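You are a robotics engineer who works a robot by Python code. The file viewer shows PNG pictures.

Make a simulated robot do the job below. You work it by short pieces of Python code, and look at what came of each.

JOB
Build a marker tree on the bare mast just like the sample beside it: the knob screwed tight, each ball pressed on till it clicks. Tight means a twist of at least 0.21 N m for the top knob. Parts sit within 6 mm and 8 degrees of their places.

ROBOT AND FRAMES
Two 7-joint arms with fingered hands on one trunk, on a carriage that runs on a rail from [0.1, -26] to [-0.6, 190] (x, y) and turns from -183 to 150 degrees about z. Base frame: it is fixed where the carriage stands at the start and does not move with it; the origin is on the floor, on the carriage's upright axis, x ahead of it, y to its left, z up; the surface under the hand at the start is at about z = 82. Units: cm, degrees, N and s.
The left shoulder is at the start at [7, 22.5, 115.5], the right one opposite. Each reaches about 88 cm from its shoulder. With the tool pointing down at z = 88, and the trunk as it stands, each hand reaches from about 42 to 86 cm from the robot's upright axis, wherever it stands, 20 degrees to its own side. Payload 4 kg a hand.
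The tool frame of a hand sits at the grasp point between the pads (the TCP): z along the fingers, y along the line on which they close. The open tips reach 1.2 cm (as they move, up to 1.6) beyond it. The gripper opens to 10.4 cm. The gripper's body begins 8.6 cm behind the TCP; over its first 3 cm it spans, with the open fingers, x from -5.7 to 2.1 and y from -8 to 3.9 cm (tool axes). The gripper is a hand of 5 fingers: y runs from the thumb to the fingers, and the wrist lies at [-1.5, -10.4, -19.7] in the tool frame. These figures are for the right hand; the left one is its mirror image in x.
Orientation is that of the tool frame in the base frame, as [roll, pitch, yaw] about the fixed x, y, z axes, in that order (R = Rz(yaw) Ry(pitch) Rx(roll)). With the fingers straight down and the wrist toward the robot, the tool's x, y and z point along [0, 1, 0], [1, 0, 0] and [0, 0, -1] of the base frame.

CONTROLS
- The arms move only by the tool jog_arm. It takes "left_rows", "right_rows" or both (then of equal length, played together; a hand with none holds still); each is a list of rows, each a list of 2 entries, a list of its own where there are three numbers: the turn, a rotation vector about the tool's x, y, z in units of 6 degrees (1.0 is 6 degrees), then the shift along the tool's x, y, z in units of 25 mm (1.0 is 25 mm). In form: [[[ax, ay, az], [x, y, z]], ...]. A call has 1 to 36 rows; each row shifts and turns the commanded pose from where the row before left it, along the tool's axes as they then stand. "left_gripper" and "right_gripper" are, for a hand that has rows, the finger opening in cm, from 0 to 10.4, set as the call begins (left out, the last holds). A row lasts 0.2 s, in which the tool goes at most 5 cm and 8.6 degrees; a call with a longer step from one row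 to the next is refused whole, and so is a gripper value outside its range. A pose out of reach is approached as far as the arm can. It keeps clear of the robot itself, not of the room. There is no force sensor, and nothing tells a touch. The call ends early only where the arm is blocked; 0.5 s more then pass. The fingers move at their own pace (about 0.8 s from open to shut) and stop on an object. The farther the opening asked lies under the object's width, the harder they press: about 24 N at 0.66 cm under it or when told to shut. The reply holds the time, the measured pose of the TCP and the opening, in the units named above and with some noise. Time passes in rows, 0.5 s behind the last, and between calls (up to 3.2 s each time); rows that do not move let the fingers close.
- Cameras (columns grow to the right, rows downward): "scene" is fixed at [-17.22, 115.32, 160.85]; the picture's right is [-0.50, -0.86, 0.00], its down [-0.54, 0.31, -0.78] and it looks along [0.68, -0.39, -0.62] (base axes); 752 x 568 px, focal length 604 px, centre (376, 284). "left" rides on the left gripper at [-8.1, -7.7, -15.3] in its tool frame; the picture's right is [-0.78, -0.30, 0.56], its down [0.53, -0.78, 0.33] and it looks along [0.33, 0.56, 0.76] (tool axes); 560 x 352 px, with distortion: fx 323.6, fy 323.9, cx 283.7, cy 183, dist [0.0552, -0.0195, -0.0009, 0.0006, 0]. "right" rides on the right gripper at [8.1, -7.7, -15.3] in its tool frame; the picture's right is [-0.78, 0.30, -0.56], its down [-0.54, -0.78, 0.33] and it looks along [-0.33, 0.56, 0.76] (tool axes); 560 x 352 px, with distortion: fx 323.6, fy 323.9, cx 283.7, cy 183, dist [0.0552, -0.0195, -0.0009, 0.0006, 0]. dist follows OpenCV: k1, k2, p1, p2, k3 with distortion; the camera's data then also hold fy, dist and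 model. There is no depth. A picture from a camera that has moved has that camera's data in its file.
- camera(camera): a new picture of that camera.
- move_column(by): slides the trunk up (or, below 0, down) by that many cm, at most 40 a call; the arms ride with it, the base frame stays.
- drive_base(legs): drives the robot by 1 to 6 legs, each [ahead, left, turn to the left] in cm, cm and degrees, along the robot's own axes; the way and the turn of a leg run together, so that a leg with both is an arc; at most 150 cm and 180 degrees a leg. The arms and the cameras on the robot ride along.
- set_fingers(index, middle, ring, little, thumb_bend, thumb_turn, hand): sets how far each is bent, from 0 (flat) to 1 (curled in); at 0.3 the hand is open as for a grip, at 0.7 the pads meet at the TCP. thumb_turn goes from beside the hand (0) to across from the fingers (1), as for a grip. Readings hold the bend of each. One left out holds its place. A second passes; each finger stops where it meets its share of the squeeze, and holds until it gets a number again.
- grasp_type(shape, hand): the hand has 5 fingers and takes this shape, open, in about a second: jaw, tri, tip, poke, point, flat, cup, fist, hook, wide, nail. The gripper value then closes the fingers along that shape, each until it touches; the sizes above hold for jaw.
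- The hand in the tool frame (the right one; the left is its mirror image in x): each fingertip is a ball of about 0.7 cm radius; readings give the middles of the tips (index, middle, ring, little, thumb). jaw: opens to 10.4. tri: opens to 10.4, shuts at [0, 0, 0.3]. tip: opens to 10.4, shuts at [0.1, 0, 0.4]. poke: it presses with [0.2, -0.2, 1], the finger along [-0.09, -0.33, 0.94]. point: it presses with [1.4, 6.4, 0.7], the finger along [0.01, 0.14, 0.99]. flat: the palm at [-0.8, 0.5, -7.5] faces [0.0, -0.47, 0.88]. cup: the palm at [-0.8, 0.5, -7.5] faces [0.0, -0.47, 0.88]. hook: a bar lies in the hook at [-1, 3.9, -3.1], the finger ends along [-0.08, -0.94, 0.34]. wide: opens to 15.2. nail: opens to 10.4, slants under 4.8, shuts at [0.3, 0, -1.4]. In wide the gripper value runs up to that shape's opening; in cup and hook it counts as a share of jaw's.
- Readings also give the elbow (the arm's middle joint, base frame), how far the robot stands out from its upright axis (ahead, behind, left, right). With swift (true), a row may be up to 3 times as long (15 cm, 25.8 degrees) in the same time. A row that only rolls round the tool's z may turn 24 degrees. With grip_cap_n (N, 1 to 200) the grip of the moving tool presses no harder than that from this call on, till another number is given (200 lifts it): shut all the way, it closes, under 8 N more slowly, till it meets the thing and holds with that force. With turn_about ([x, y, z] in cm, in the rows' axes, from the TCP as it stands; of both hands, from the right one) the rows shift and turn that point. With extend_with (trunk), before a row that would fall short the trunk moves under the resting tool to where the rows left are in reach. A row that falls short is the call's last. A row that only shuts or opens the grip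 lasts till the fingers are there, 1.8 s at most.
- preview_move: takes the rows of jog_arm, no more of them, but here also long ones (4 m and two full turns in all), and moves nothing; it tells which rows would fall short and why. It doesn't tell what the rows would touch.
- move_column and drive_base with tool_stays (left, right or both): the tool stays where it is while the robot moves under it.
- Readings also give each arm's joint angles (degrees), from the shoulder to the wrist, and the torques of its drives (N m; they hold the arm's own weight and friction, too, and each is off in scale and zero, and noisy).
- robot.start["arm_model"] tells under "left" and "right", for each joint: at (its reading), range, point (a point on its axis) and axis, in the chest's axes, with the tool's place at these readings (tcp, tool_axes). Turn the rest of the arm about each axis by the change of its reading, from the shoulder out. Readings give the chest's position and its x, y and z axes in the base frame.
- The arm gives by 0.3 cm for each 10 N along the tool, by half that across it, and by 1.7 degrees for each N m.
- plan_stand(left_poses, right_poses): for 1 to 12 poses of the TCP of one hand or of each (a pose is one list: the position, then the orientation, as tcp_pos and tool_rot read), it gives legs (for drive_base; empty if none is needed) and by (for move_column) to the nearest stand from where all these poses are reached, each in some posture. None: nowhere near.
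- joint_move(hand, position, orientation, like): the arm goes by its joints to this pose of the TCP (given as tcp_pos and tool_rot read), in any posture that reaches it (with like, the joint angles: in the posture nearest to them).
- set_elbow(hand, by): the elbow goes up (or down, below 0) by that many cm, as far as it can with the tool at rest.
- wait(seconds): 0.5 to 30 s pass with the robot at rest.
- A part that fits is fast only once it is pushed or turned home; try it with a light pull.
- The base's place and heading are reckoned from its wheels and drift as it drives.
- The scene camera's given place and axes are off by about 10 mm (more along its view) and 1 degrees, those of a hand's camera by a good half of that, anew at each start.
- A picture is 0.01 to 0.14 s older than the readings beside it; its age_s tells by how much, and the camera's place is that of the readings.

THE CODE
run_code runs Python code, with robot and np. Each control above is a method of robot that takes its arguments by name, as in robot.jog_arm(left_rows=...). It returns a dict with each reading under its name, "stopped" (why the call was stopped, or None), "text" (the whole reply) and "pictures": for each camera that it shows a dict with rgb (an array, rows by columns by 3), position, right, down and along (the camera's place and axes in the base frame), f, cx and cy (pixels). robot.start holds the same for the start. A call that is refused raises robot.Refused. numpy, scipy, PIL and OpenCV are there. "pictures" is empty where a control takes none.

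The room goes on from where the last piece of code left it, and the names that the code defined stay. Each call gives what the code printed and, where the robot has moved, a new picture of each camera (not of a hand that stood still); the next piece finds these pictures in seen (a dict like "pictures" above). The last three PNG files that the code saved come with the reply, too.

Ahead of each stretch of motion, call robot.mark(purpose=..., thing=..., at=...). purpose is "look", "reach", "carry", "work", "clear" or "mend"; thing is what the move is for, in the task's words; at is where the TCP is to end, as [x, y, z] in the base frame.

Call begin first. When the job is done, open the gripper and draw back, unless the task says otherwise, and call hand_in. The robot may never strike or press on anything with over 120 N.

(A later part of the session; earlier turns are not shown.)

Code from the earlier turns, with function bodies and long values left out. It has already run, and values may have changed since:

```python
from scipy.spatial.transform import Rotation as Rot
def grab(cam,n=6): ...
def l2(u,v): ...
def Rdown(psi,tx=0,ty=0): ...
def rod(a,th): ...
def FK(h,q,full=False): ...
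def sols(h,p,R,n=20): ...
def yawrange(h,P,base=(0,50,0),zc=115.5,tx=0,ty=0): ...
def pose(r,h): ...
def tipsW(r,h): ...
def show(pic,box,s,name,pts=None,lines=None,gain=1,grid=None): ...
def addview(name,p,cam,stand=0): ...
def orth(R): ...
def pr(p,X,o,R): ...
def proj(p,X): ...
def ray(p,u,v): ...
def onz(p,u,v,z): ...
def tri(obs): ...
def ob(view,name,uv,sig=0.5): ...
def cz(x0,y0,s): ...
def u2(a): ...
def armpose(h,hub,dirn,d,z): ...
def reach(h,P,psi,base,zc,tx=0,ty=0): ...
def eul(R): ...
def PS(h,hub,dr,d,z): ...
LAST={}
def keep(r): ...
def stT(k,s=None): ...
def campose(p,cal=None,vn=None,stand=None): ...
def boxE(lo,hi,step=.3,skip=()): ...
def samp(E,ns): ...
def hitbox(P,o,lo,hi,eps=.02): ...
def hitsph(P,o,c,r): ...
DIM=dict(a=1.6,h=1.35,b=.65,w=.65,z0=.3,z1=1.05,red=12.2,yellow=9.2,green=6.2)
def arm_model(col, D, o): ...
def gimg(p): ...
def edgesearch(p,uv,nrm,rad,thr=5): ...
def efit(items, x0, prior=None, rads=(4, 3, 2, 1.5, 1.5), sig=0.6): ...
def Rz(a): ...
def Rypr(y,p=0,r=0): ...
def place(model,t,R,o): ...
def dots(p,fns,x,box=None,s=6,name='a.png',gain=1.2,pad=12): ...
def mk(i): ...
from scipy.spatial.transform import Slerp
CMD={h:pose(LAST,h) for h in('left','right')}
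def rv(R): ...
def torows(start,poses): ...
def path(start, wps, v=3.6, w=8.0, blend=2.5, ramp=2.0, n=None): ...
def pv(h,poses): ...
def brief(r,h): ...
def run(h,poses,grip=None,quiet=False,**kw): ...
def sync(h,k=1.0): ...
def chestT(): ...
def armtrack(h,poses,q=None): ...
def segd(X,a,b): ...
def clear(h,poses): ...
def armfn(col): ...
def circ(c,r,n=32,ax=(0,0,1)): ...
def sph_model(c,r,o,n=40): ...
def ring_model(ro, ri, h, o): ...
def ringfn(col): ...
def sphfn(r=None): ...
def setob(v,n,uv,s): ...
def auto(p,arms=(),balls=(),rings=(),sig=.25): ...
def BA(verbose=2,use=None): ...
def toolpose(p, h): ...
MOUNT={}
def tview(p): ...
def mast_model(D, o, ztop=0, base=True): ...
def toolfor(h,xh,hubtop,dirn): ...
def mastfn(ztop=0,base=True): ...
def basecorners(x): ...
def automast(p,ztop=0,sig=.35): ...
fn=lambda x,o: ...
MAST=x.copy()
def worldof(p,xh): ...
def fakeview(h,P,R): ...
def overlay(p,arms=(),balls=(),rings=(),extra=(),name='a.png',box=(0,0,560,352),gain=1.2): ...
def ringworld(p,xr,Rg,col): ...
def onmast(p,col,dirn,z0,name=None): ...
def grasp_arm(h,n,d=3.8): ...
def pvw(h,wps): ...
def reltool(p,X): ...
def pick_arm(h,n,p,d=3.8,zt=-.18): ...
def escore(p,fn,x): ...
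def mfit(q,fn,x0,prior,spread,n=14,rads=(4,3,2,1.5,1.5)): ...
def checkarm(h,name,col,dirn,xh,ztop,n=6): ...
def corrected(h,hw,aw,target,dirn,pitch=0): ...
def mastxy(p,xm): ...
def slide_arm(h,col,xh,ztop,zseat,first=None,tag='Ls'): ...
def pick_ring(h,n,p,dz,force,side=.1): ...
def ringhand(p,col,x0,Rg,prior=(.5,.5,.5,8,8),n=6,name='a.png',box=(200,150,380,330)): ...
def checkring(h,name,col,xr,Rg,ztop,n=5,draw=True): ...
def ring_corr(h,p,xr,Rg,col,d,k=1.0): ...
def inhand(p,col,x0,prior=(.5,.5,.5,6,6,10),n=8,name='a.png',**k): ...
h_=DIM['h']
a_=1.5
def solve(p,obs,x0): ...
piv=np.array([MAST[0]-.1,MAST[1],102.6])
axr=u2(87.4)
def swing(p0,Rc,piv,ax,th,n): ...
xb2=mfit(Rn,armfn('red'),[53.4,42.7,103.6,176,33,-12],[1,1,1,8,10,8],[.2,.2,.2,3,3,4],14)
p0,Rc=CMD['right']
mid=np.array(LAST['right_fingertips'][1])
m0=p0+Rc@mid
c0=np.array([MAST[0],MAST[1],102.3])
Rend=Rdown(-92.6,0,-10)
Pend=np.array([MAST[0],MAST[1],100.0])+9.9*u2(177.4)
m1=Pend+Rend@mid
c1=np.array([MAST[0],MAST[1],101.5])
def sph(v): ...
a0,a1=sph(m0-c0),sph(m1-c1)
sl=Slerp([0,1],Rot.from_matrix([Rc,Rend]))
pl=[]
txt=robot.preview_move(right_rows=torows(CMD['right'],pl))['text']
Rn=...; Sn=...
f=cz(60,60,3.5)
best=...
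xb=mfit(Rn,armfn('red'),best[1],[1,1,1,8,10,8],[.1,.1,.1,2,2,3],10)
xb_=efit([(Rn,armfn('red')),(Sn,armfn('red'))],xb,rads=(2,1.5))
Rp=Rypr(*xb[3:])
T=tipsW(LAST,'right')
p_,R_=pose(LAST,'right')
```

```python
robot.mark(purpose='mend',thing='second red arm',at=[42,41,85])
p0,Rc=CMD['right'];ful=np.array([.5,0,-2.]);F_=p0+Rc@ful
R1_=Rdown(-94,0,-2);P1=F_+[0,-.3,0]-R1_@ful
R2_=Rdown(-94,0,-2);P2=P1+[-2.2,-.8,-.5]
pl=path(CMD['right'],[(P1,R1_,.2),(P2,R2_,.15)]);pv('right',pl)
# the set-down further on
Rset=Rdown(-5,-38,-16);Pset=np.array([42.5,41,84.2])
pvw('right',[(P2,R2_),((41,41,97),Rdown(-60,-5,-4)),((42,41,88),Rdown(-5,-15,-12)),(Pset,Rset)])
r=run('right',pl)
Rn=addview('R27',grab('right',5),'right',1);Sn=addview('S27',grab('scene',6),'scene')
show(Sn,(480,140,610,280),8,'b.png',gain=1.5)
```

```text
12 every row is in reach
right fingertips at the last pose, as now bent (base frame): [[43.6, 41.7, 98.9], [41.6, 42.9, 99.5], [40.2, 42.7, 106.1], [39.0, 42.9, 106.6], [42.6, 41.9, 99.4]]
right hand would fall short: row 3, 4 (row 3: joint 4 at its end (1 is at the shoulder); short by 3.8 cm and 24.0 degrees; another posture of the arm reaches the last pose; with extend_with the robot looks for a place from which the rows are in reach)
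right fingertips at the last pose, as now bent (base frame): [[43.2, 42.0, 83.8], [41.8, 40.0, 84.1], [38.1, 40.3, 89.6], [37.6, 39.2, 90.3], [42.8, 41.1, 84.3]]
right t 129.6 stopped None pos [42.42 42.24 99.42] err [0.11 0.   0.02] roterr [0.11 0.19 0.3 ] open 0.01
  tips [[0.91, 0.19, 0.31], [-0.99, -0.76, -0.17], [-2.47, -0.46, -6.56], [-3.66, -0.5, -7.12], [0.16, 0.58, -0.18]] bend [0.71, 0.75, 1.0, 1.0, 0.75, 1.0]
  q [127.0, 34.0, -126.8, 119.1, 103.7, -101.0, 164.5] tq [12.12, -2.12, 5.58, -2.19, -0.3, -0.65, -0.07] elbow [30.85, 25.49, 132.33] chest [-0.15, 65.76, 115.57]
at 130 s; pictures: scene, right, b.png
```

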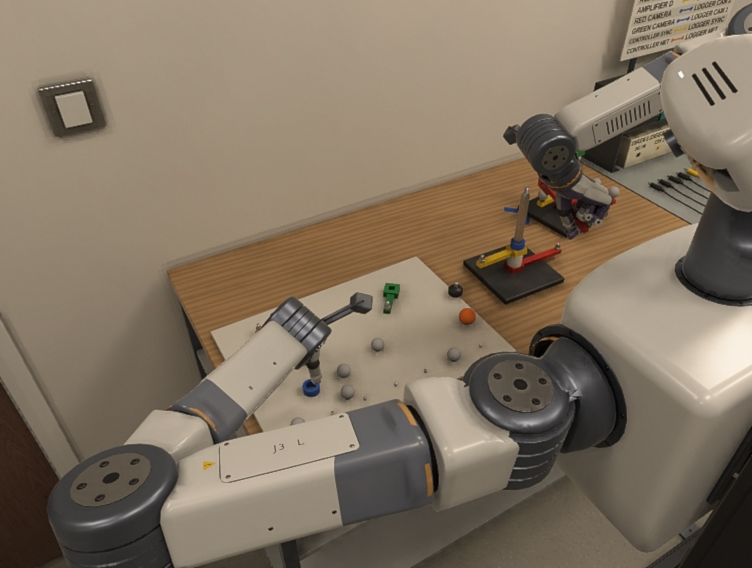

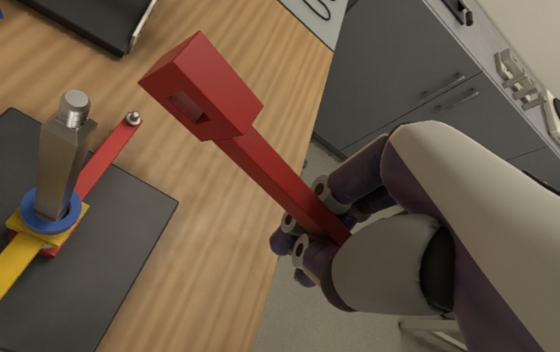

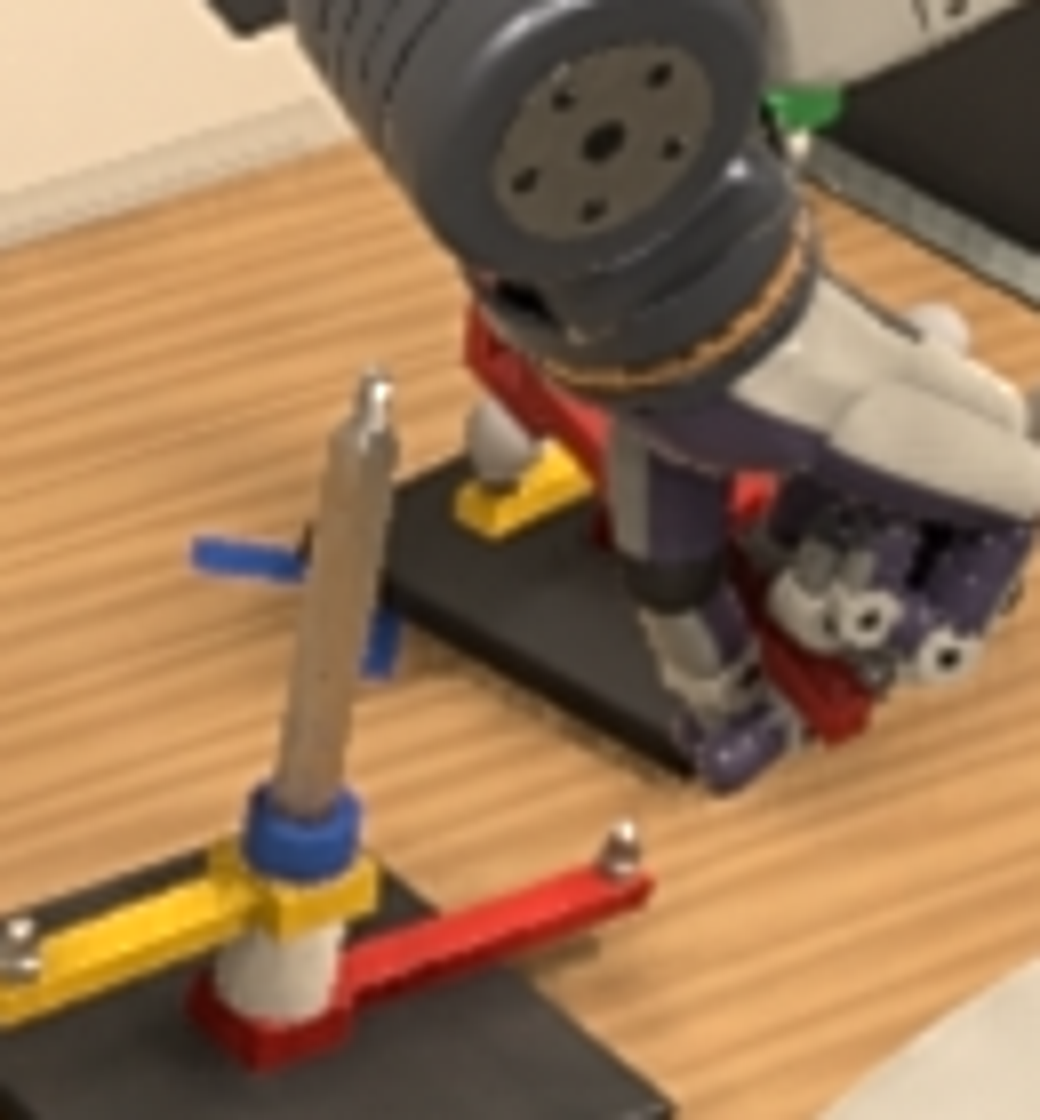

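```python
show(Rn,(120,15,380,270),5,'a.png',gain=1.4,grid=20)
obs=[((-a_,a_,-h_),(138,80)),((a_,a_,-h_),(203,141)),((a_,-a_,-h_),(243,134)),((a_,-a_,0),(263,107)),((-a_,-a_,0),(199,31)),((-a_,-a_,-h_),(173,58))]
x,e=solve(Rn,obs,[51.5,39.5,104,170,10,-75]);print(x,e)
xb=mfit(Rn,armfn('red'),x,[1,1,1,8,10,8],[.1,.1,.1,2,2,3],10);print(xb,mfit.score,efit.rms)
dots(Rn,[armfn('red')],xb,box=(120,15,420,300),name='b.png',gain=1.5)
dots(Sn,[armfn('red')],xb,box=(510,160,610,250),s=12,name='c.png',gain=1.5)
def part_in_tool(p,xb):
    t,A=reltool(p,xb[:3]);return t,A.T@Rypr(*xb[3:])
tp,Rpt=part_in_tool(Rn,xb);print(tp,Rpt)
print('tips in part',(np.array(LAST['right_fingertips'])-tp)@Rpt);print('end bottom, stud top in tool',np.array([[12.27,0,-h_],[11.5,0,-h_+2.3]])@Rpt.T+tp)
```

```text
[ 51.01  40.46 104.64 175.6   14.07 -74.98] 1.4741477747135718
[ 51.04  40.67 104.83 177.04  14.1  -75.04] 67.78323153062601 0.1892703608135238
[ 8.6   0.93 -5.83] [[-0.96  0.27 -0.06]
 [ 0.02  0.26  0.97]
 [ 0.28  0.93 -0.25]]
tips in part [[ 9.08  3.41 -1.82]
 [10.76  2.2  -2.52]
 [10.41 -4.05 -0.55]
 [11.4  -4.91 -0.38]
 [ 9.68  2.85 -1.28]]
end bottom, stud top in tool [[-3.11 -0.15 -2.09]
 [-2.5   2.06 -2.88]]
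at 130 s; pictures: a.png, b.png, c.png
```

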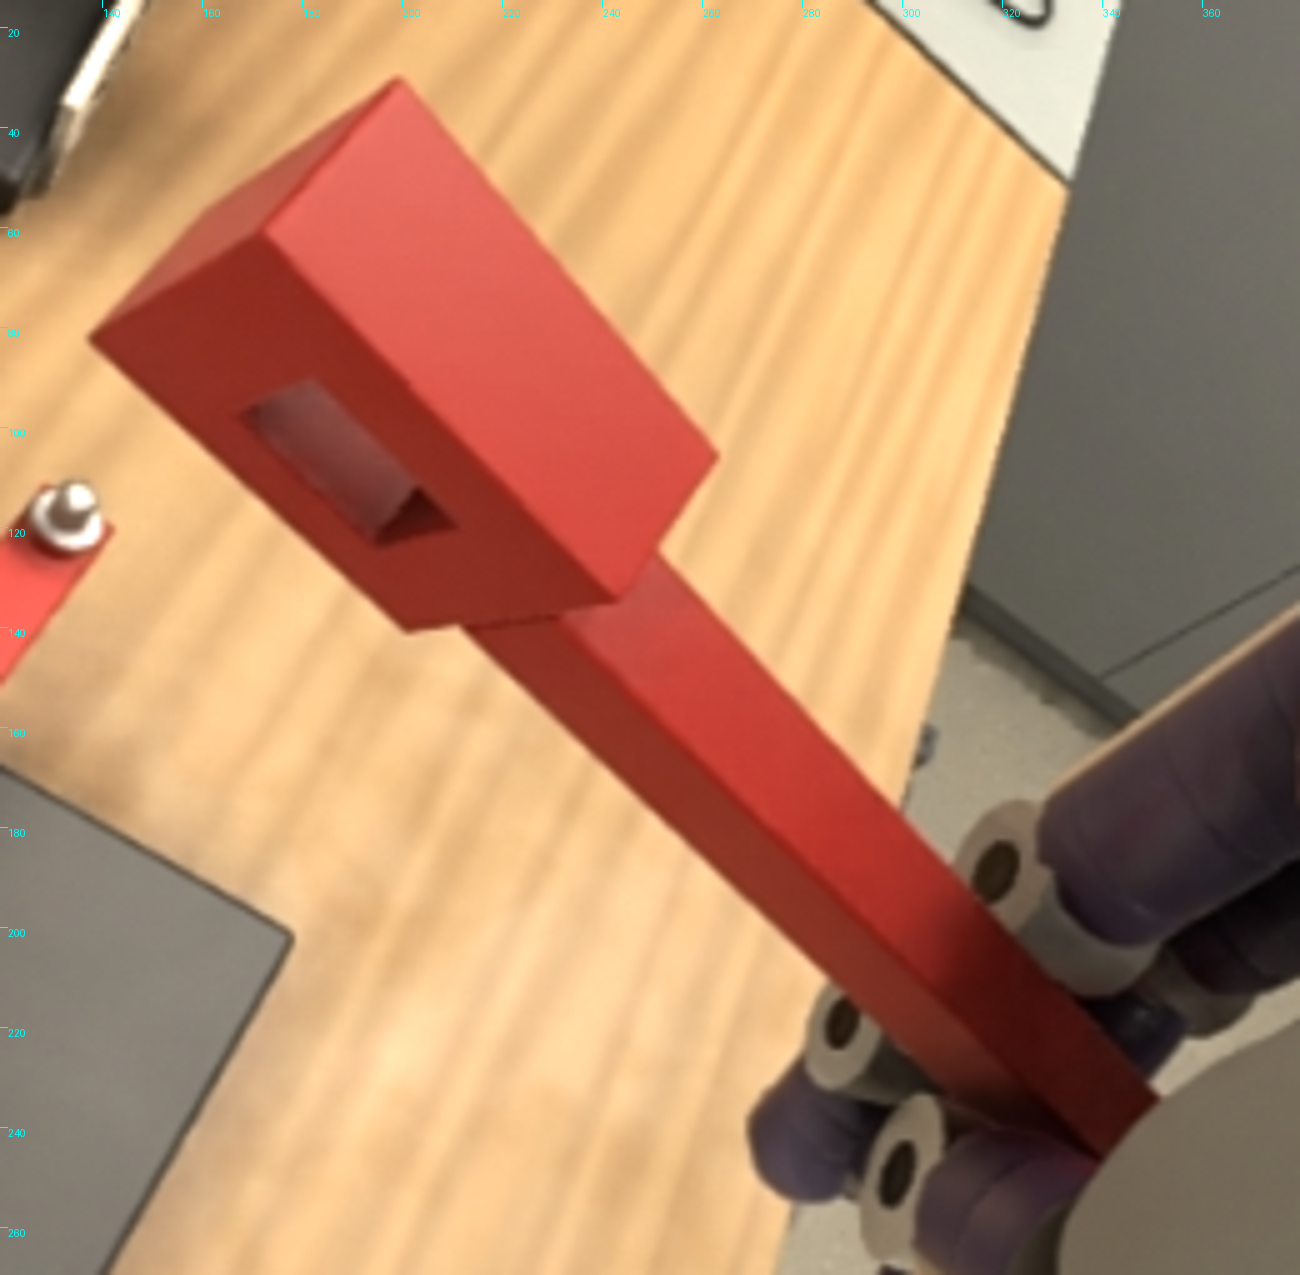

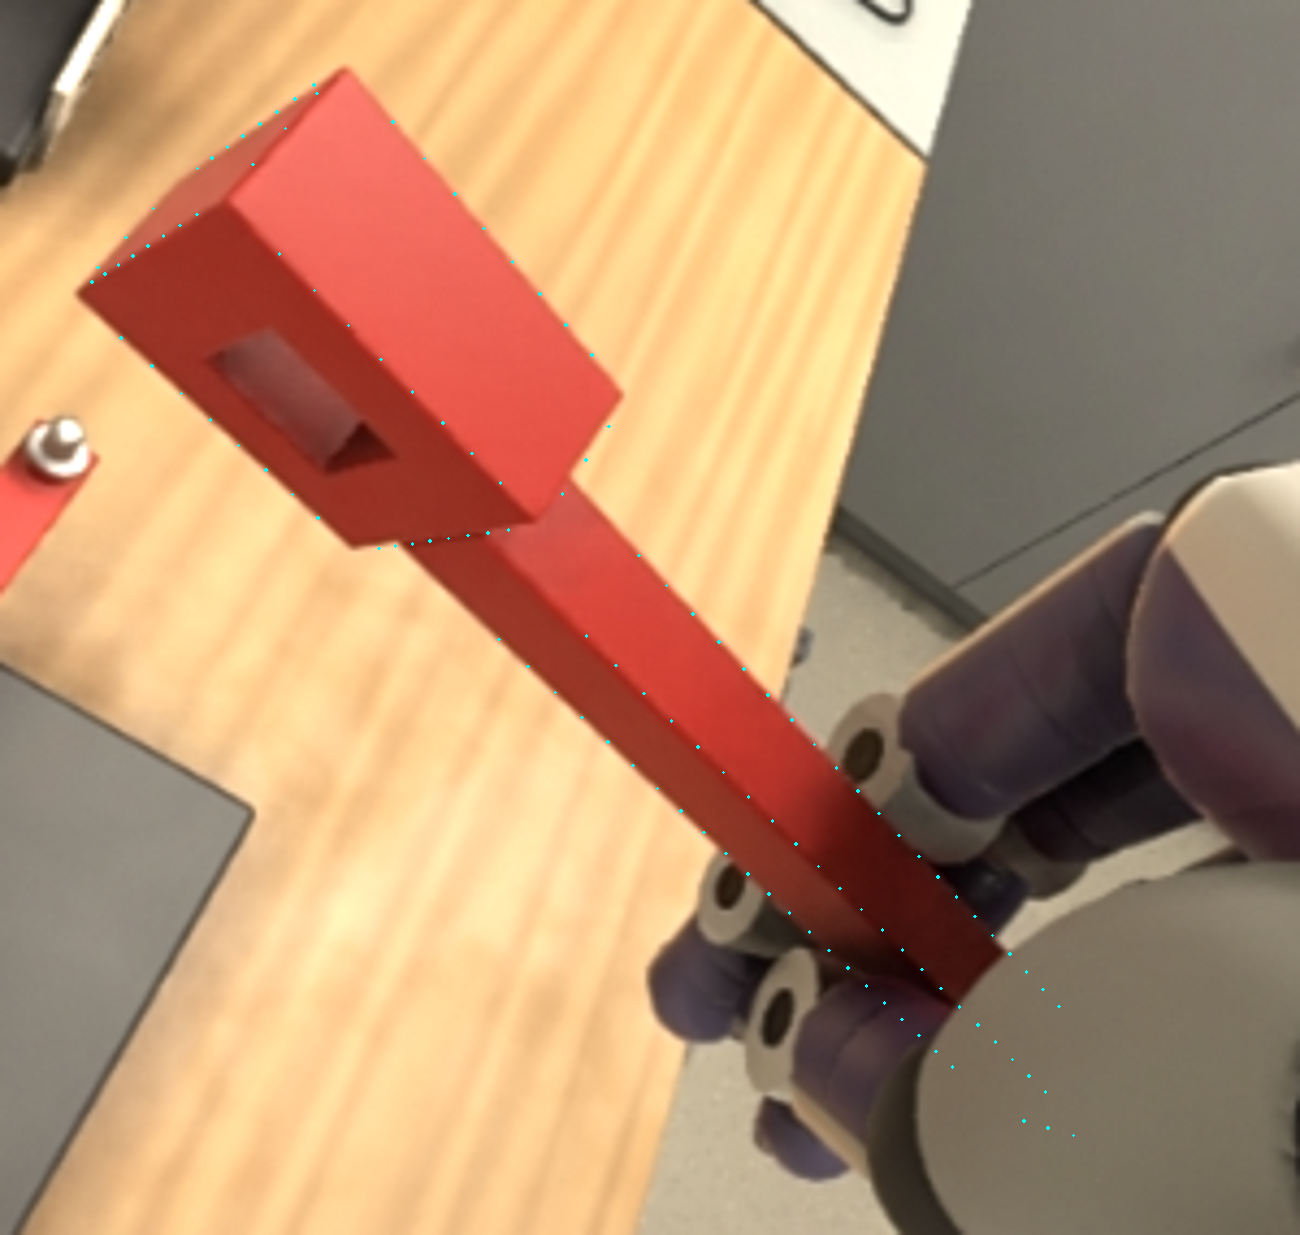

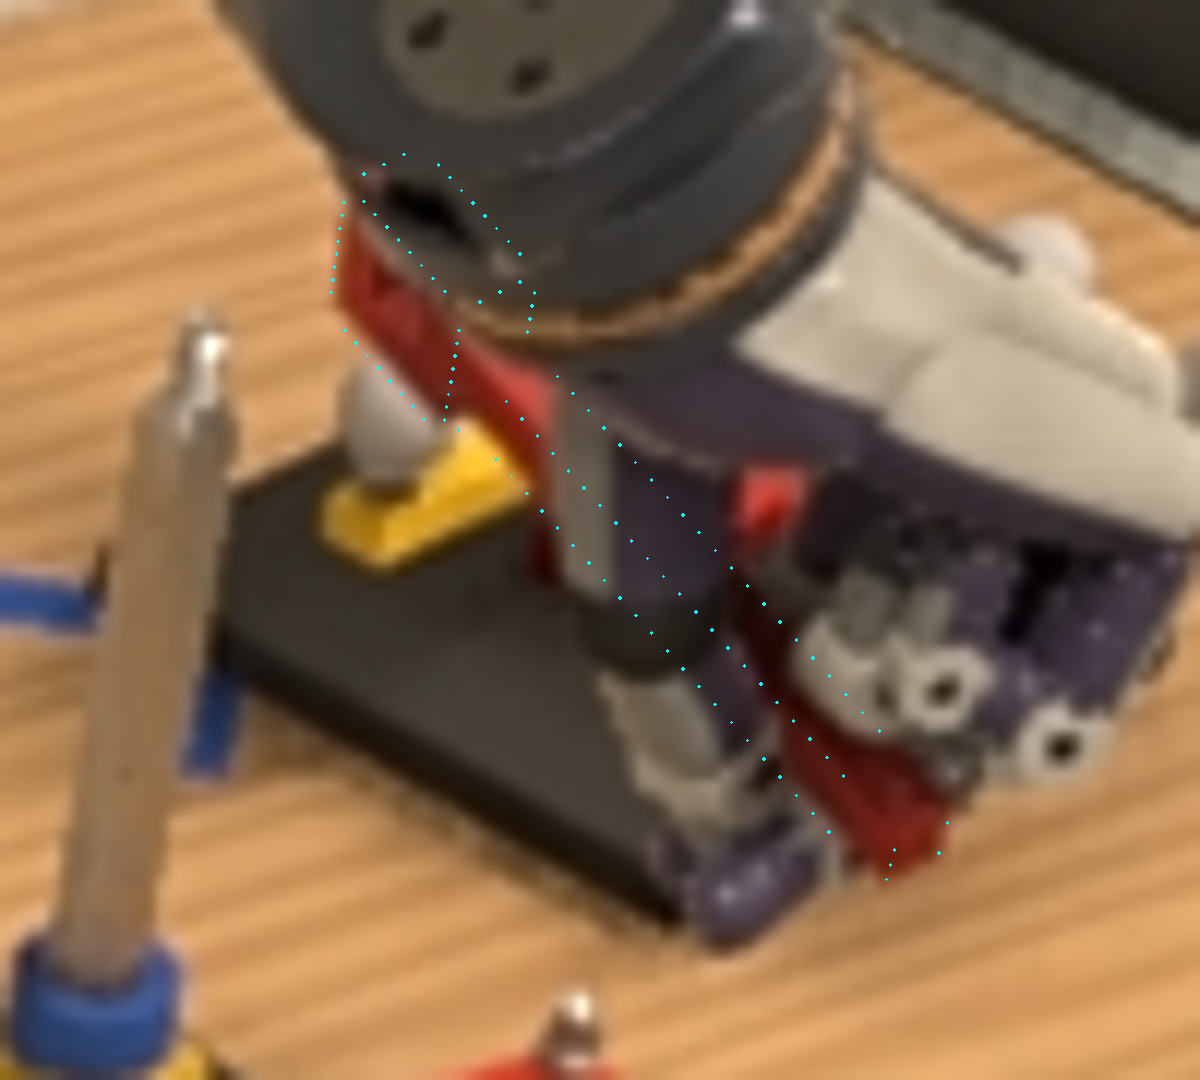

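```python
p0,Rc=CMD['right']
for beta,H in((-75,(57,78,102)),(-60,(56,78,102)),(-90,(57,78,102))):
    H=np.array(H,float);Rr_=Rz(beta)@Rpt.T;Pr=H-Rr_@tp
    w=[(p0+[-1,1,6],Rdown(-88,-3,-2)),((45,55,106),Rdown(-45,-30,-8)),(Pr,Rr_)]
    pl=path(CMD['right'],w,v=2,w=5,ramp=3);print(beta,Pr,len(pl));pvw('right',w+[(Pr-7*Rr_[:,2],Rr_)]);clear('right',pl)
    print('wrist',Pr+Rr_@[-1.5,-10.4,-19.7],'cam',Pr+Rr_@MOUNT['right'][0])
    Rl=Rdown(beta+90);pvw('left',[((48,92,107),Rdown(5)),(H+[0,0,5],Rl),(H,Rl),((57,62,108),Rdown(-45)),((54.1,42.9,106),Rdown(-92.6)),((54.1,42.9,96),Rdown(-92.6))])
```

```text
-75 [ 62.28  69.2  100.12] 30
every row is in reach
right fingertips at the last pose, as now bent (base frame): [[55.9, 70.2, 101.9], [55.2, 68.3, 101.2], [49.1, 67.0, 103.2], [48.5, 65.8, 103.3], [55.5, 69.5, 102.5]]
arm axis clearance {'mast': np.float64(21.9), 's_top': np.float64(41.7), 's_gL': np.float64(41.2)} allok True q end [ 104.  -10. -146.   98.    4. -110.  143.] elbow [ 39.5   50.59 122.1 ]
wrist [40.58 67.74 95.07] cam [45.7  77.36 96.07]
every row is in reach
left fingertips at the last pose, as now bent (base frame): [[53.1, 40.1, 95.5], [54.8, 40.0, 95.5], [56.6, 43.5, 101.5], [57.7, 43.6, 102.1], [54.2, 45.9, 95.6]]
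-60 [ 63.38  70.87 100.12] 33
every row is in reach
right fingertips at the last pose, as now bent (base frame): [[57.0, 70.2, 101.9], [56.7, 68.1, 101.2], [51.2, 65.3, 103.2], [51.0, 64.0, 103.3], [56.8, 69.4, 102.5]]
arm axis clearance {'mast': np.float64(18.2), 's_top': np.float64(41.5), 's_gL': np.float64(39.6)} allok True q end [ 103.   -3. -146.   98.  -15. -100.  145.] elbow [ 40.27  46.12 121.64]
wrist [42.8  63.84 95.07] cam [45.25 74.46 96.07]
every row is in reach
left fingertips at the last pose, as now bent (base frame): [[53.1, 40.1, 95.5], [54.8, 40.0, 95.5], [56.6, 43.5, 101.5], [57.7, 43.6, 102.1], [54.2, 45.9, 95.6]]
-90 [ 59.82  68.13 100.12] 28
right hand would fall short: row 3, 4 (row 3: the arm would meet the robot's body; short by 4.8 cm and 13.0 degrees; another posture of the arm reaches the last pose; with extend_with the robot looks for a place from which the rows are in reach)
right fingertips at the last pose, as now bent (base frame): [[54.0, 70.8, 101.9], [52.7, 69.1, 101.2], [46.5, 69.4, 103.2], [45.7, 68.4, 103.3], [53.4, 70.2, 102.5]]
arm axis clearance {'mast': np.float64(22.6), 's_top': np.float64(41.7), 's_gL': np.float64(41.2)} allok False q end [ 110.  -22. -146.   95.   33. -114.  146.] elbow [ 36.72  57.09 124.43]
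wrist [38.49 72.34 95.07] cam [45.92 80.31 96.07]
every row is in reach
left fingertips at the last pose, as now bent (base frame): [[53.1, 40.1, 95.5], [54.8, 40.0, 95.5], [56.6, 43.5, 101.5], [57.7, 43.6, 102.1], [54.2, 45.9, 95.6]]
at 130 s; pictures: scene
```

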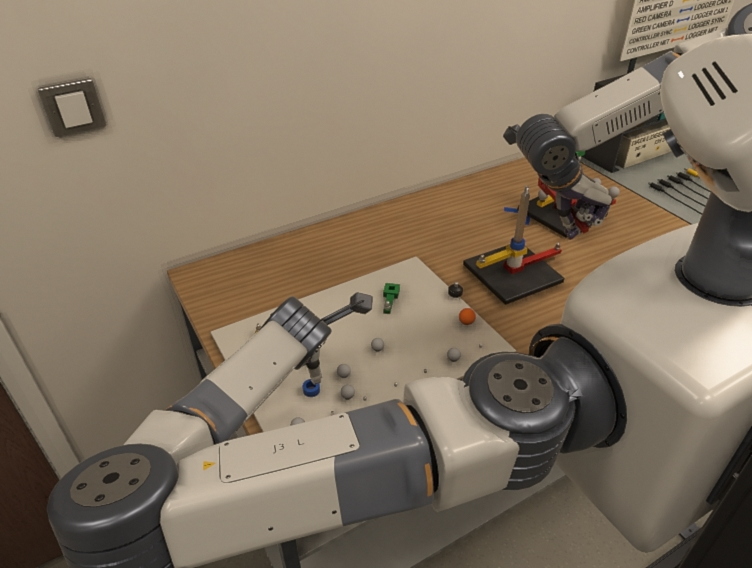

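```python
beta=-63;H=np.array([57,77,103.]);Rr_=Rz(beta)@Rpt.T;Pr=H-Rr_@tp
robot.mark(purpose='mend',thing='second red arm',at=list(Pr))
w=[(p0+[-1,1,6],Rdown(-88,-3,-2)),((45,55,106),Rdown(-45,-28,-8)),(Pr,Rr_)]
pl=path(CMD['right'],w,v=2,w=5,ramp=3);txt=robot.preview_move(right_rows=torows(CMD['right'],pl))['text'];print(len(pl),txt)
if 'every row' in txt:
    r=run('right',pl)
    Rn=addview('R28',grab('right',5),'right',1);Sn=addview('S28',grab('scene',6),'scene')
    ang=Rot.from_matrix(CMD['right'][1]@Rpt).as_euler('ZYX',degrees=True)
    xb=mfit(Rn,armfn('red'),np.r_[H,ang],[1,1,1,8,10,8],[.3,.3,.3,3,3,4],24,rads=(6,4,3,2,1.5));print(xb,mfit.score,efit.rms)
    dots(Rn,[armfn('red')],xb,box=(100,0,420,300),name='b.png',gain=1.4)
```

```text
32 every row is in reach
right fingertips at the last pose, as now bent (base frame): [[64.2, 70.4, 101.2], [63.9, 68.3, 100.4], [58.2, 65.8, 102.5], [57.9, 64.5, 102.6], [64.0, 69.5, 101.7]]
right t 136.4 stopped None pos [ 64.03  69.33 101.02] err [ 0.03 -0.16 -0.1 ] roterr [ 0.03 -0.18 -0.14] open 0.01
  tips [[0.87, 0.15, 0.26], [-0.99, -0.76, -0.17], [-2.47, -0.46, -6.56], [-3.66, -0.5, -7.12], [0.16, 0.58, -0.18]] bend [0.71, 0.75, 1.0, 1.0, 0.76, 1.0]
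  q [98.1, 5.7, -136.6, 98.9, -22.8, -97.4, 133.9] tq [16.65, 0.1, 6.2, -1.4, -0.81, -0.81, -0.02] elbow [40.97, 41.41, 119.05] chest [-0.14, 65.74, 115.54]
[ 56.38  76.56 102.73 -58.62  -1.36   5.53] 61.32819455568824 0.09986516960495294
at 136 s; pictures: scene, right, b.png
```

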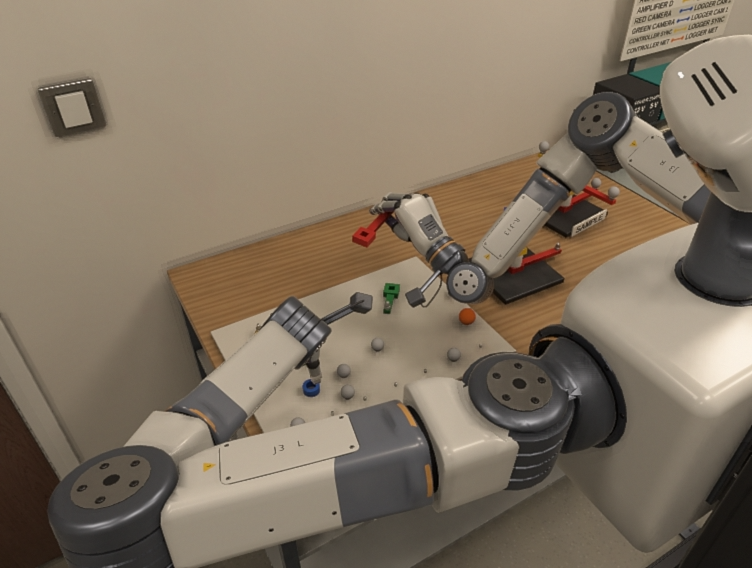

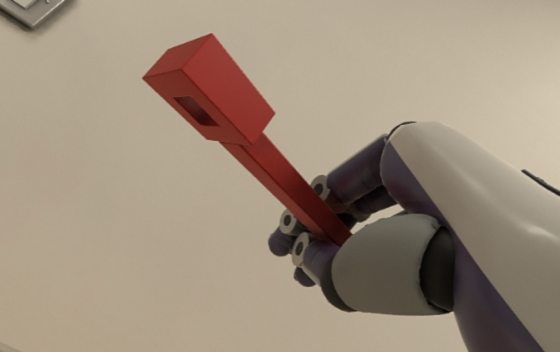

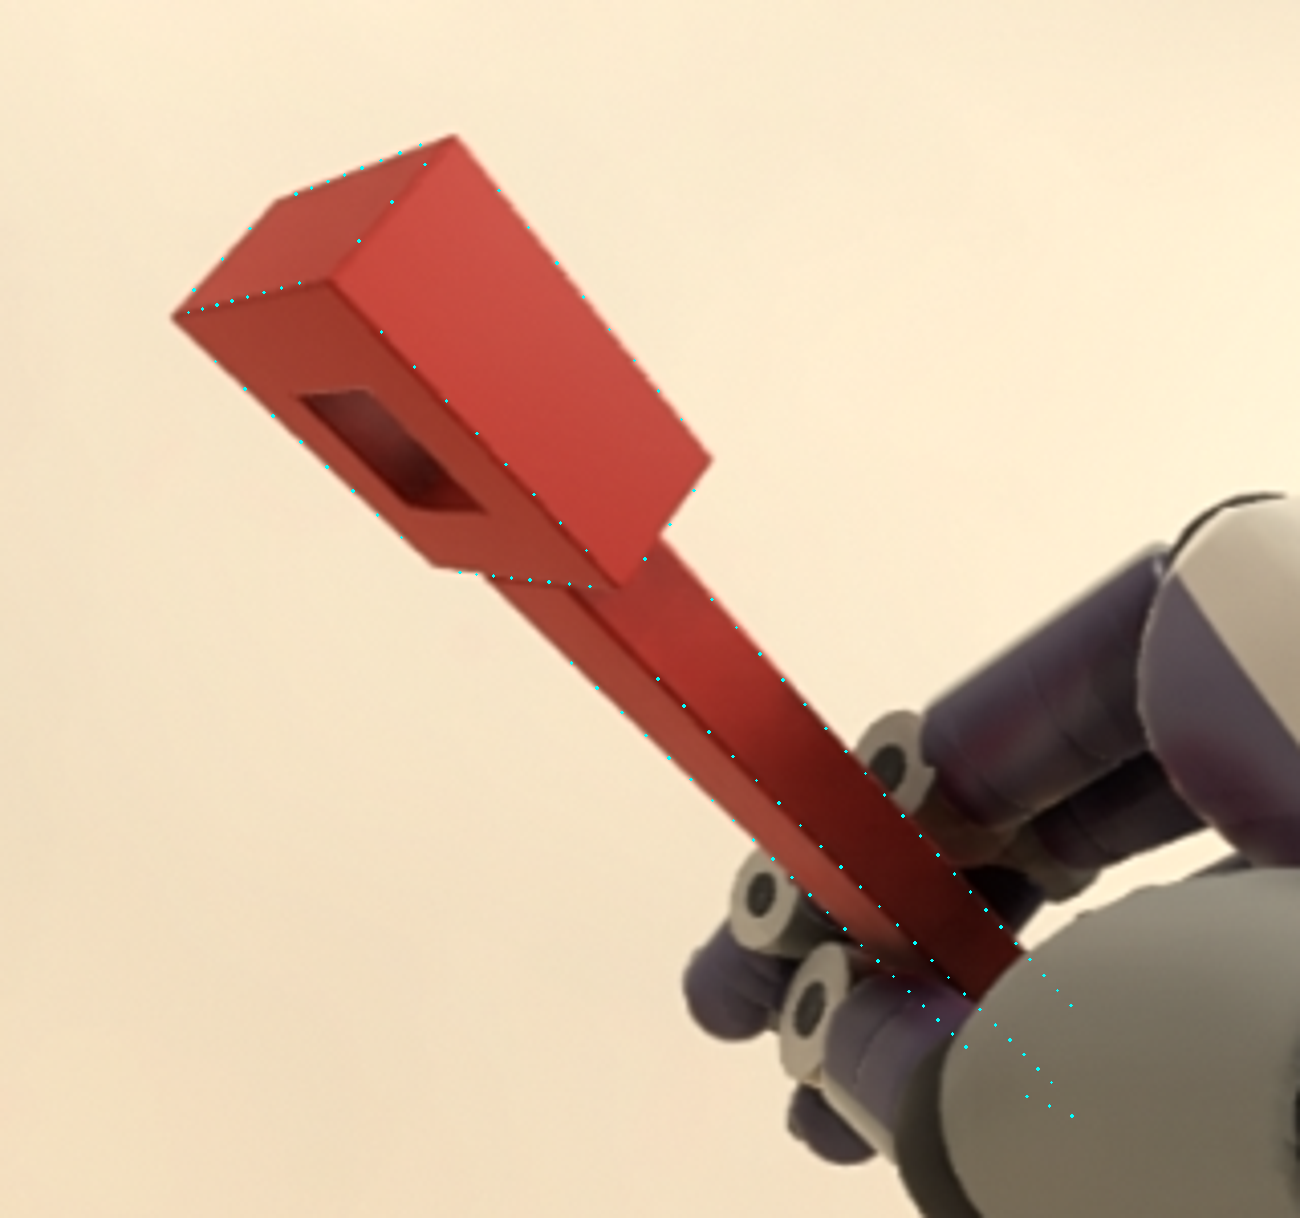

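```python
FI=np.diag([-1.,1,-1])
Rp=Rypr(*xb[3:]);Rl=Rp@FI;Pl=xb[:3]-.3*Rp[:,2]
robot.mark(purpose='mend',thing='second red arm',at=list(Pl))
pl=path(CMD['left'],[((48,91,101),Rdown(8,0,-6)),((53,82,107.5),Rdown(25)),(Pl+4*Rp[:,2],Rl,.7)],ramp=3)
txt=robot.preview_move(left_rows=torows(CMD['left'],pl+[(Pl,Rl)]))['text'];print(len(pl),txt)
if 'every row' in txt:
    r=run('left',pl)
    Ln=addview('L29',grab('left',5),'left',1);Rn=addview('R29',grab('right',5),'right',1)
    xl=mfit(Ln,armfn('red'),xb,[1,1,1,8,10,8],[.2,.2,.2,2,2,3],10,rads=(6,4,3,2,1.5));print('left cam',xl,mfit.score,efit.rms)
    xr_=mfit(Rn,armfn('red'),xb,[1,1,1,8,10,8],[.1,.1,.1,2,2,3],6);print('right cam',xr_,mfit.score,efit.rms)
    dots(Ln,[armfn('red')],xl,box=(200,130,500,352),name='b.png',gain=1.3)
    print(part_in_tool(Ln,xl))
```

```text
13 every row is in reach
left fingertips at the last pose, as now bent (base frame): [[59.4, 77.4, 102.3], [58.5, 78.9, 102.2], [54.0, 78.2, 107.8], [53.3, 79.1, 108.4], [53.9, 75.0, 101.8]]
left t 139.4 stopped None pos [ 56.03  76.44 106.44] err [-0.   -0.    0.03] roterr [ 0.03  0.05 -0.28] open 4.52
  tips [[-0.79, 3.0, 0.37], [0.93, 2.92, 0.41], [2.43, -0.71, -5.59], [3.6, -0.82, -6.15], [0.0, -2.94, 0.24]] bend [0.53, 0.53, 0.95, 0.96, 0.52, 1.0]
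  q [110.2, 28.1, -97.3, 107.5, 66.7, -99.5, 107.0] tq [22.14, -0.27, 8.3, -2.06, -1.03, -0.17, 0.04] elbow [35.72, 102.64, 126.15] chest [-0.15, 65.77, 115.53]
left cam [ 56.5   76.55 102.67 -58.53  -1.9    6.27] 87.67693376542789 0.10496743387361947
right cam [ 56.34  76.58 102.75 -58.46  -1.34   5.71] 60.50469518557281 0.14864397835757315
(array([0.03, 0.03, 3.73]), array([[-1.  ,  0.01,  0.01],
       [ 0.01,  1.  , -0.01],
       [-0.01, -0.01, -1.  ]]))
at 139 s; pictures: scene, left, b.png
```

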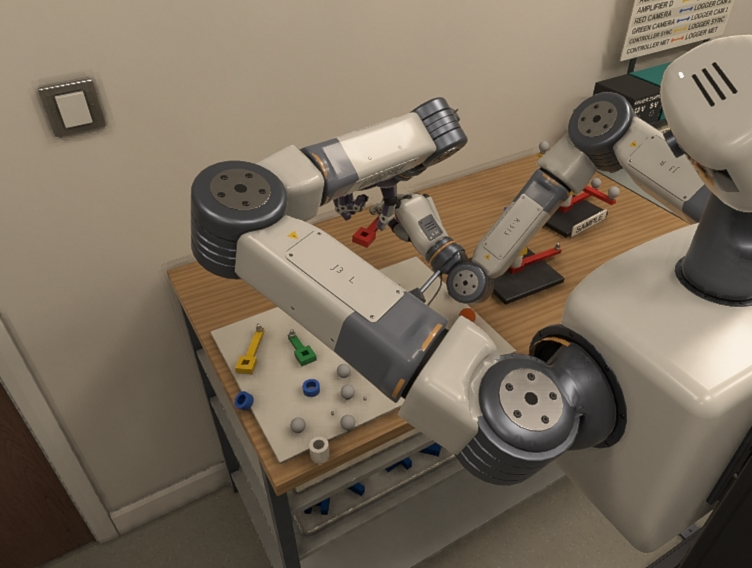

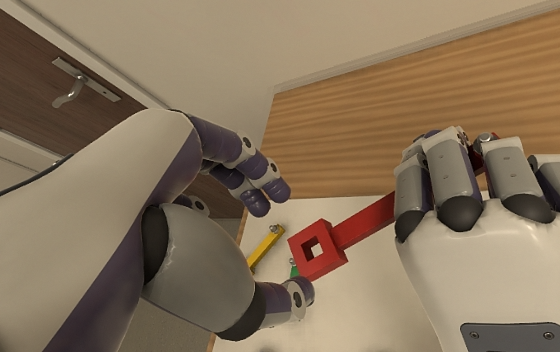

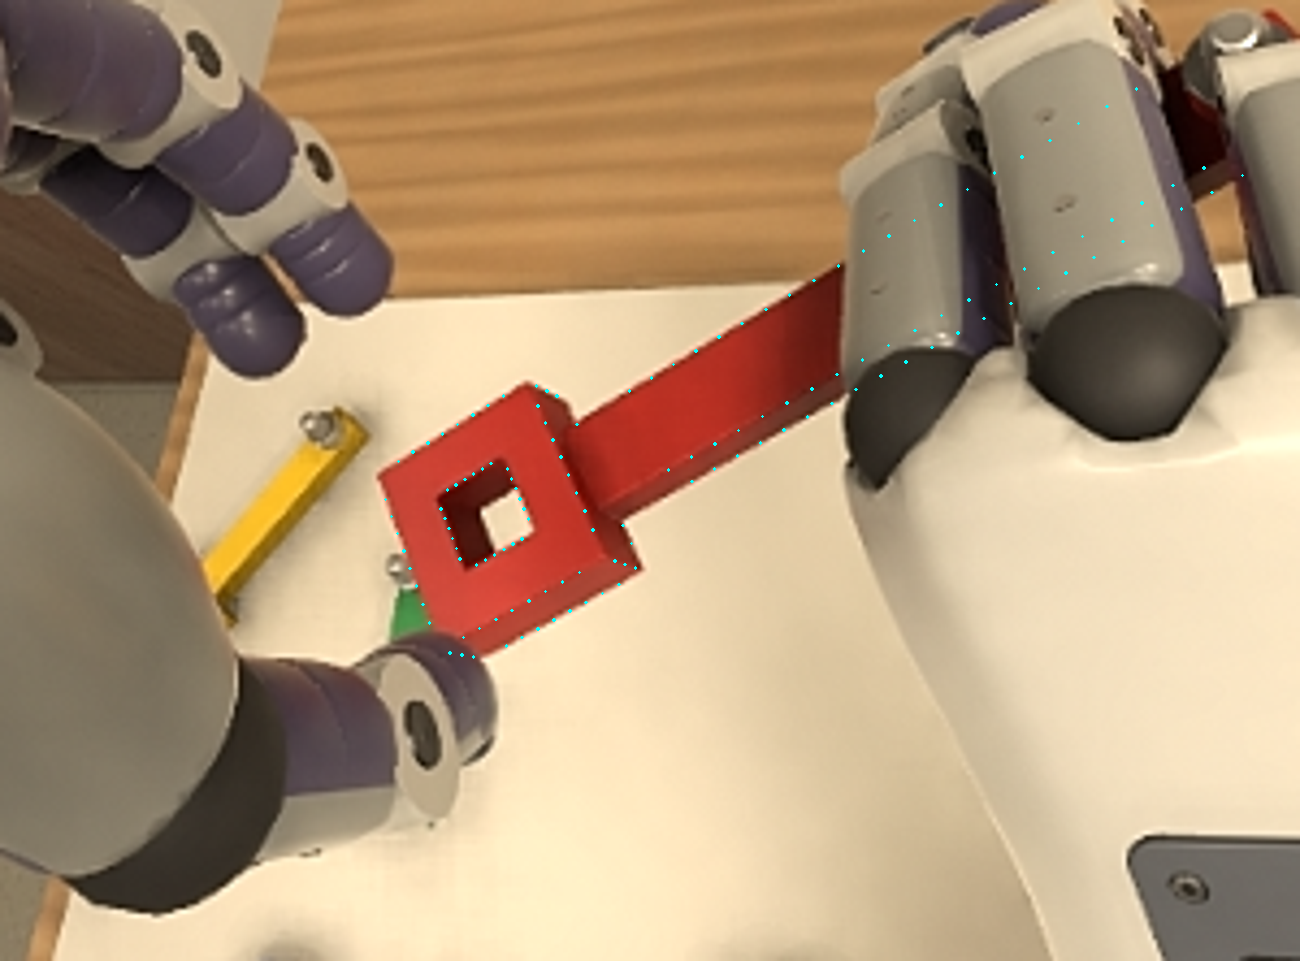

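```python
p0,Rc=CMD['left'];tl_,_=part_in_tool(Ln,xl);Pl=p0+Rc@(tl_-np.array([0,0,-.32]))
r=run('left',path(CMD['left'],[(Pl-Rc@[0,0,1.2],Rc,.4),(Pl,Rc,.2)]),quiet=True)
r=run('left',[CMD['left']]*2,grip=0,grip_cap_n=18)
Ln=addview('L30',grab('left',5),'left',1);Rn=addview('R30',grab('right',5),'right',1)
def hubhand(p,col,x0,Fm,n=8,name='a.png',spread=(.12,.12,.1,3,3,3)):
    q=tview(p);fn=lambda x,o: place(lambda ol:arm_model(col,DIM,ol),x[:3],Fm@Rypr(*x[3:]),o)
    x=mfit(q,fn,x0,(.5,.5,.5,6,6,10),spread,n);print('in hand',x,'rms',round(efit.rms,2),efit.n,round(mfit.score))
    if name:dots(q,[fn],x,box=(210,140,460,330) if p['cam']=='left' else (110,140,360,330),name=name,s=5)
    return x
xh=hubhand(Ln,'red',[0,0,-.32,0,0,0],FI)
```

```text
left t 142.7 stopped None pos [ 56.43  76.69 102.33] err [ 0.    0.08 -0.05] roterr [ 0.03  0.05 -0.28] open 2.41
  tips [[-0.82, 1.82, 0.41], [0.78, 1.73, 0.4], [2.49, -0.66, -5.95], [3.69, -0.81, -6.46], [0.01, -2.14, 0.25]] bend [0.62, 0.62, 0.97, 0.98, 0.6, 1.0]
  q [107.2, 28.1, -100.5, 108.4, 63.2, -96.8, 109.6] tq [23.4, 0.09, 8.14, -1.87, -1.31, 0.07, 0.14] elbow [36.46, 102.36, 124.42] chest [-0.28, 65.88, 115.47]
in hand [-0.12 -0.16 -0.44  1.24  0.08 -1.24] rms 0.13 111 70
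at 143 s; pictures: scene, left, a.png
```

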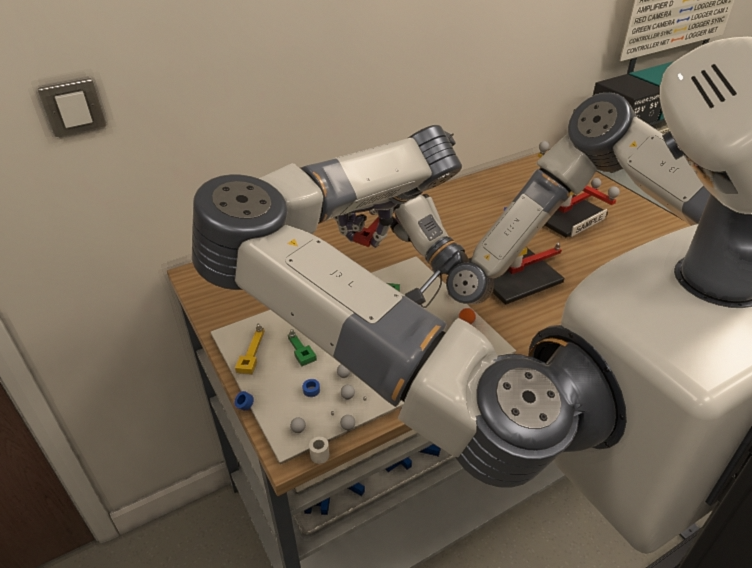

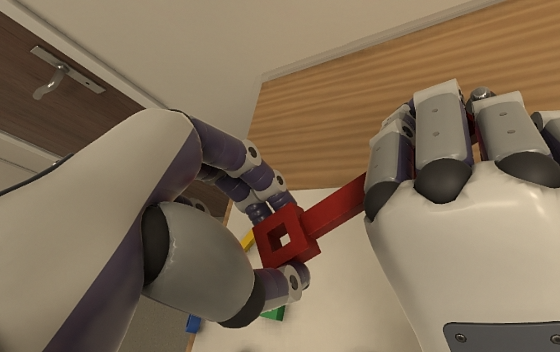

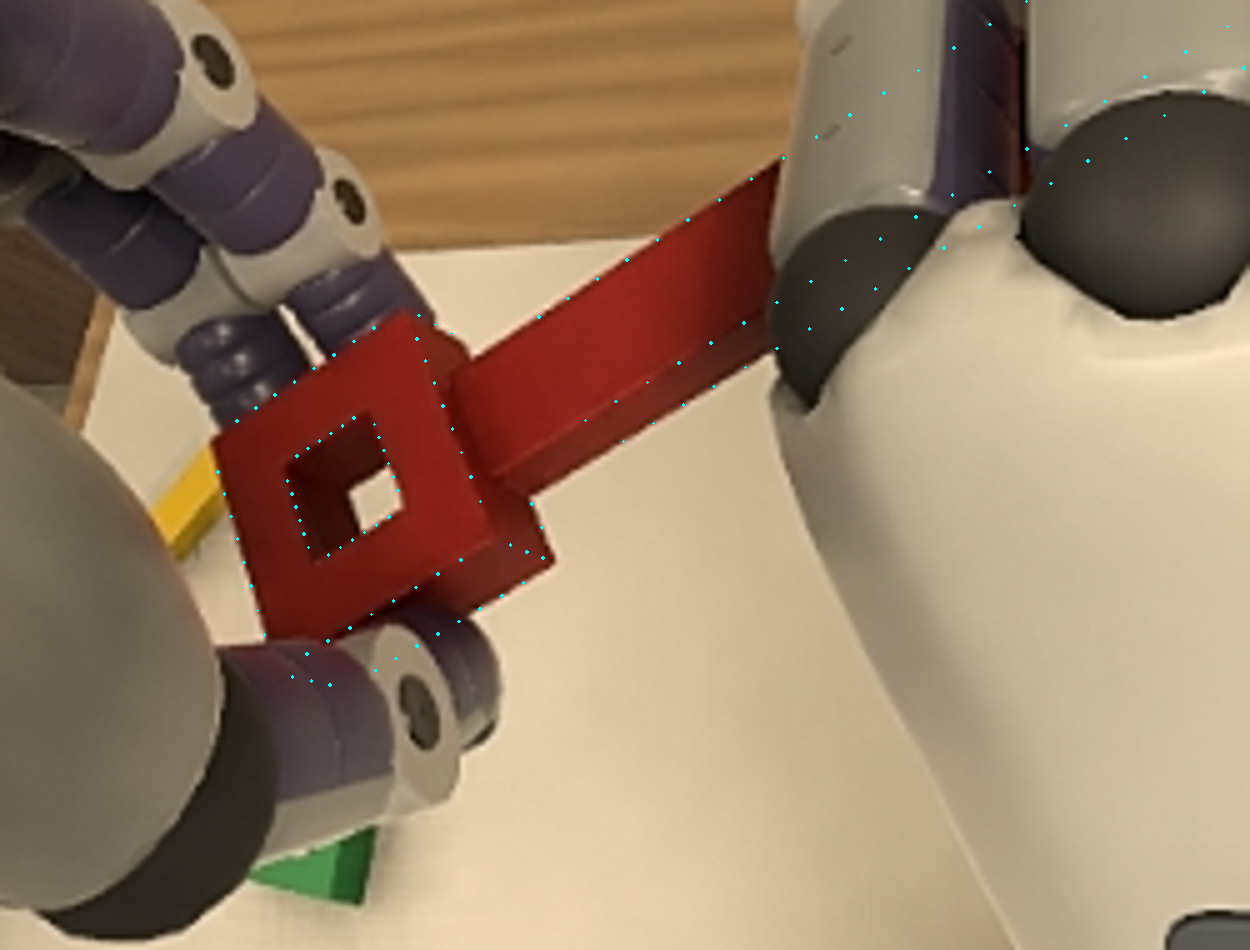

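```python
PARK=(np.array([46,24,107.]),Rdown(42,-10,0))
print(proj(fakeview('right',*PARK),[[54,42.8,108],[54,42.8,103],[54,42.8,84],[43,43,93],[62,42.8,95],[54,31,86]]))
p0,Rc=CMD['right'];zb=Rc[:,2]
robot.mark(purpose='clear',thing='second red arm',at=list(PARK[0]))
pl0=[(p0,Rc)]+path(CMD['right'],[(p0-.8*zb,Rc,.12),(p0-6*zb,Rc,.5)])
w=[((46,55,104),Rdown(20,-45,0)),((43,38,107),Rdown(30,-20,0)),PARK]
pl1=path(pl0[-1],w,ramp=3);txt=robot.preview_move(right_rows=torows(CMD['right'],pl0+pl1))['text'];print(txt);clear('right',pl0+pl1)
r=run('right',pl0,grip=7)
Ln=addview('L31',grab('left',4),'left',1);xh=hubhand(Ln,'red',xh,FI)
```

```text
[[261.66  11.75]
 [231.95  55.77]
 [160.01 160.41]
 [ 76.39 118.77]
 [249.81 109.61]
 [201.98 235.94]]
right hand would fall short: row 14, 15, 16, 17, 18, 19, 20, 21 (row 14: joint 4 at its end (1 is at the shoulder); short by 2.4 cm and 4.0 degrees; another posture of the arm reaches the last pose; with extend_with the robot looks for a place from which the rows are in reach)
right fingertips at the last pose, as now bent (base frame): [[45.4, 24.7, 106.7], [46.2, 22.7, 106.9], [46.6, 21.0, 113.4], [47.3, 20.0, 113.9], [46.4, 24.6, 107.4]]
arm axis clearance {'mast': np.float64(16.0), 's_top': np.float64(34.8), 's_gL': np.float64(35.9)} allok False q end [ 158.   96. -137.  105.  113.  -70.  -29.] elbow [  7.31   9.45 112.75]
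right t 146.0 stopped None pos [ 58.26  68.37 102.63] err [-0.02 -0.08  0.01] roterr [ 0.04 -0.28 -0.33] open 6.89
  tips [[0.92, 4.19, 0.38], [-0.9, 4.26, 0.42], [-2.53, -0.68, -5.52], [-3.61, -0.78, -6.19], [0.02, -4.27, 0.27]] bend [0.43, 0.43, 0.95, 0.96, 0.44, 0.99]
  q [88.5, 17.1, -122.4, 111.6, -36.2, -98.2, 115.3] tq [15.47, -0.04, 7.33, 0.79, -0.81, -0.39, -0.04] elbow [39.94, 34.86, 113.73] chest [-0.25, 65.88, 115.67]
in hand [-0.15 -0.14 -0.46  1.62  1.66 -2.54] rms 0.17 103 71
at 146 s; pictures: scene, right, a.png
```

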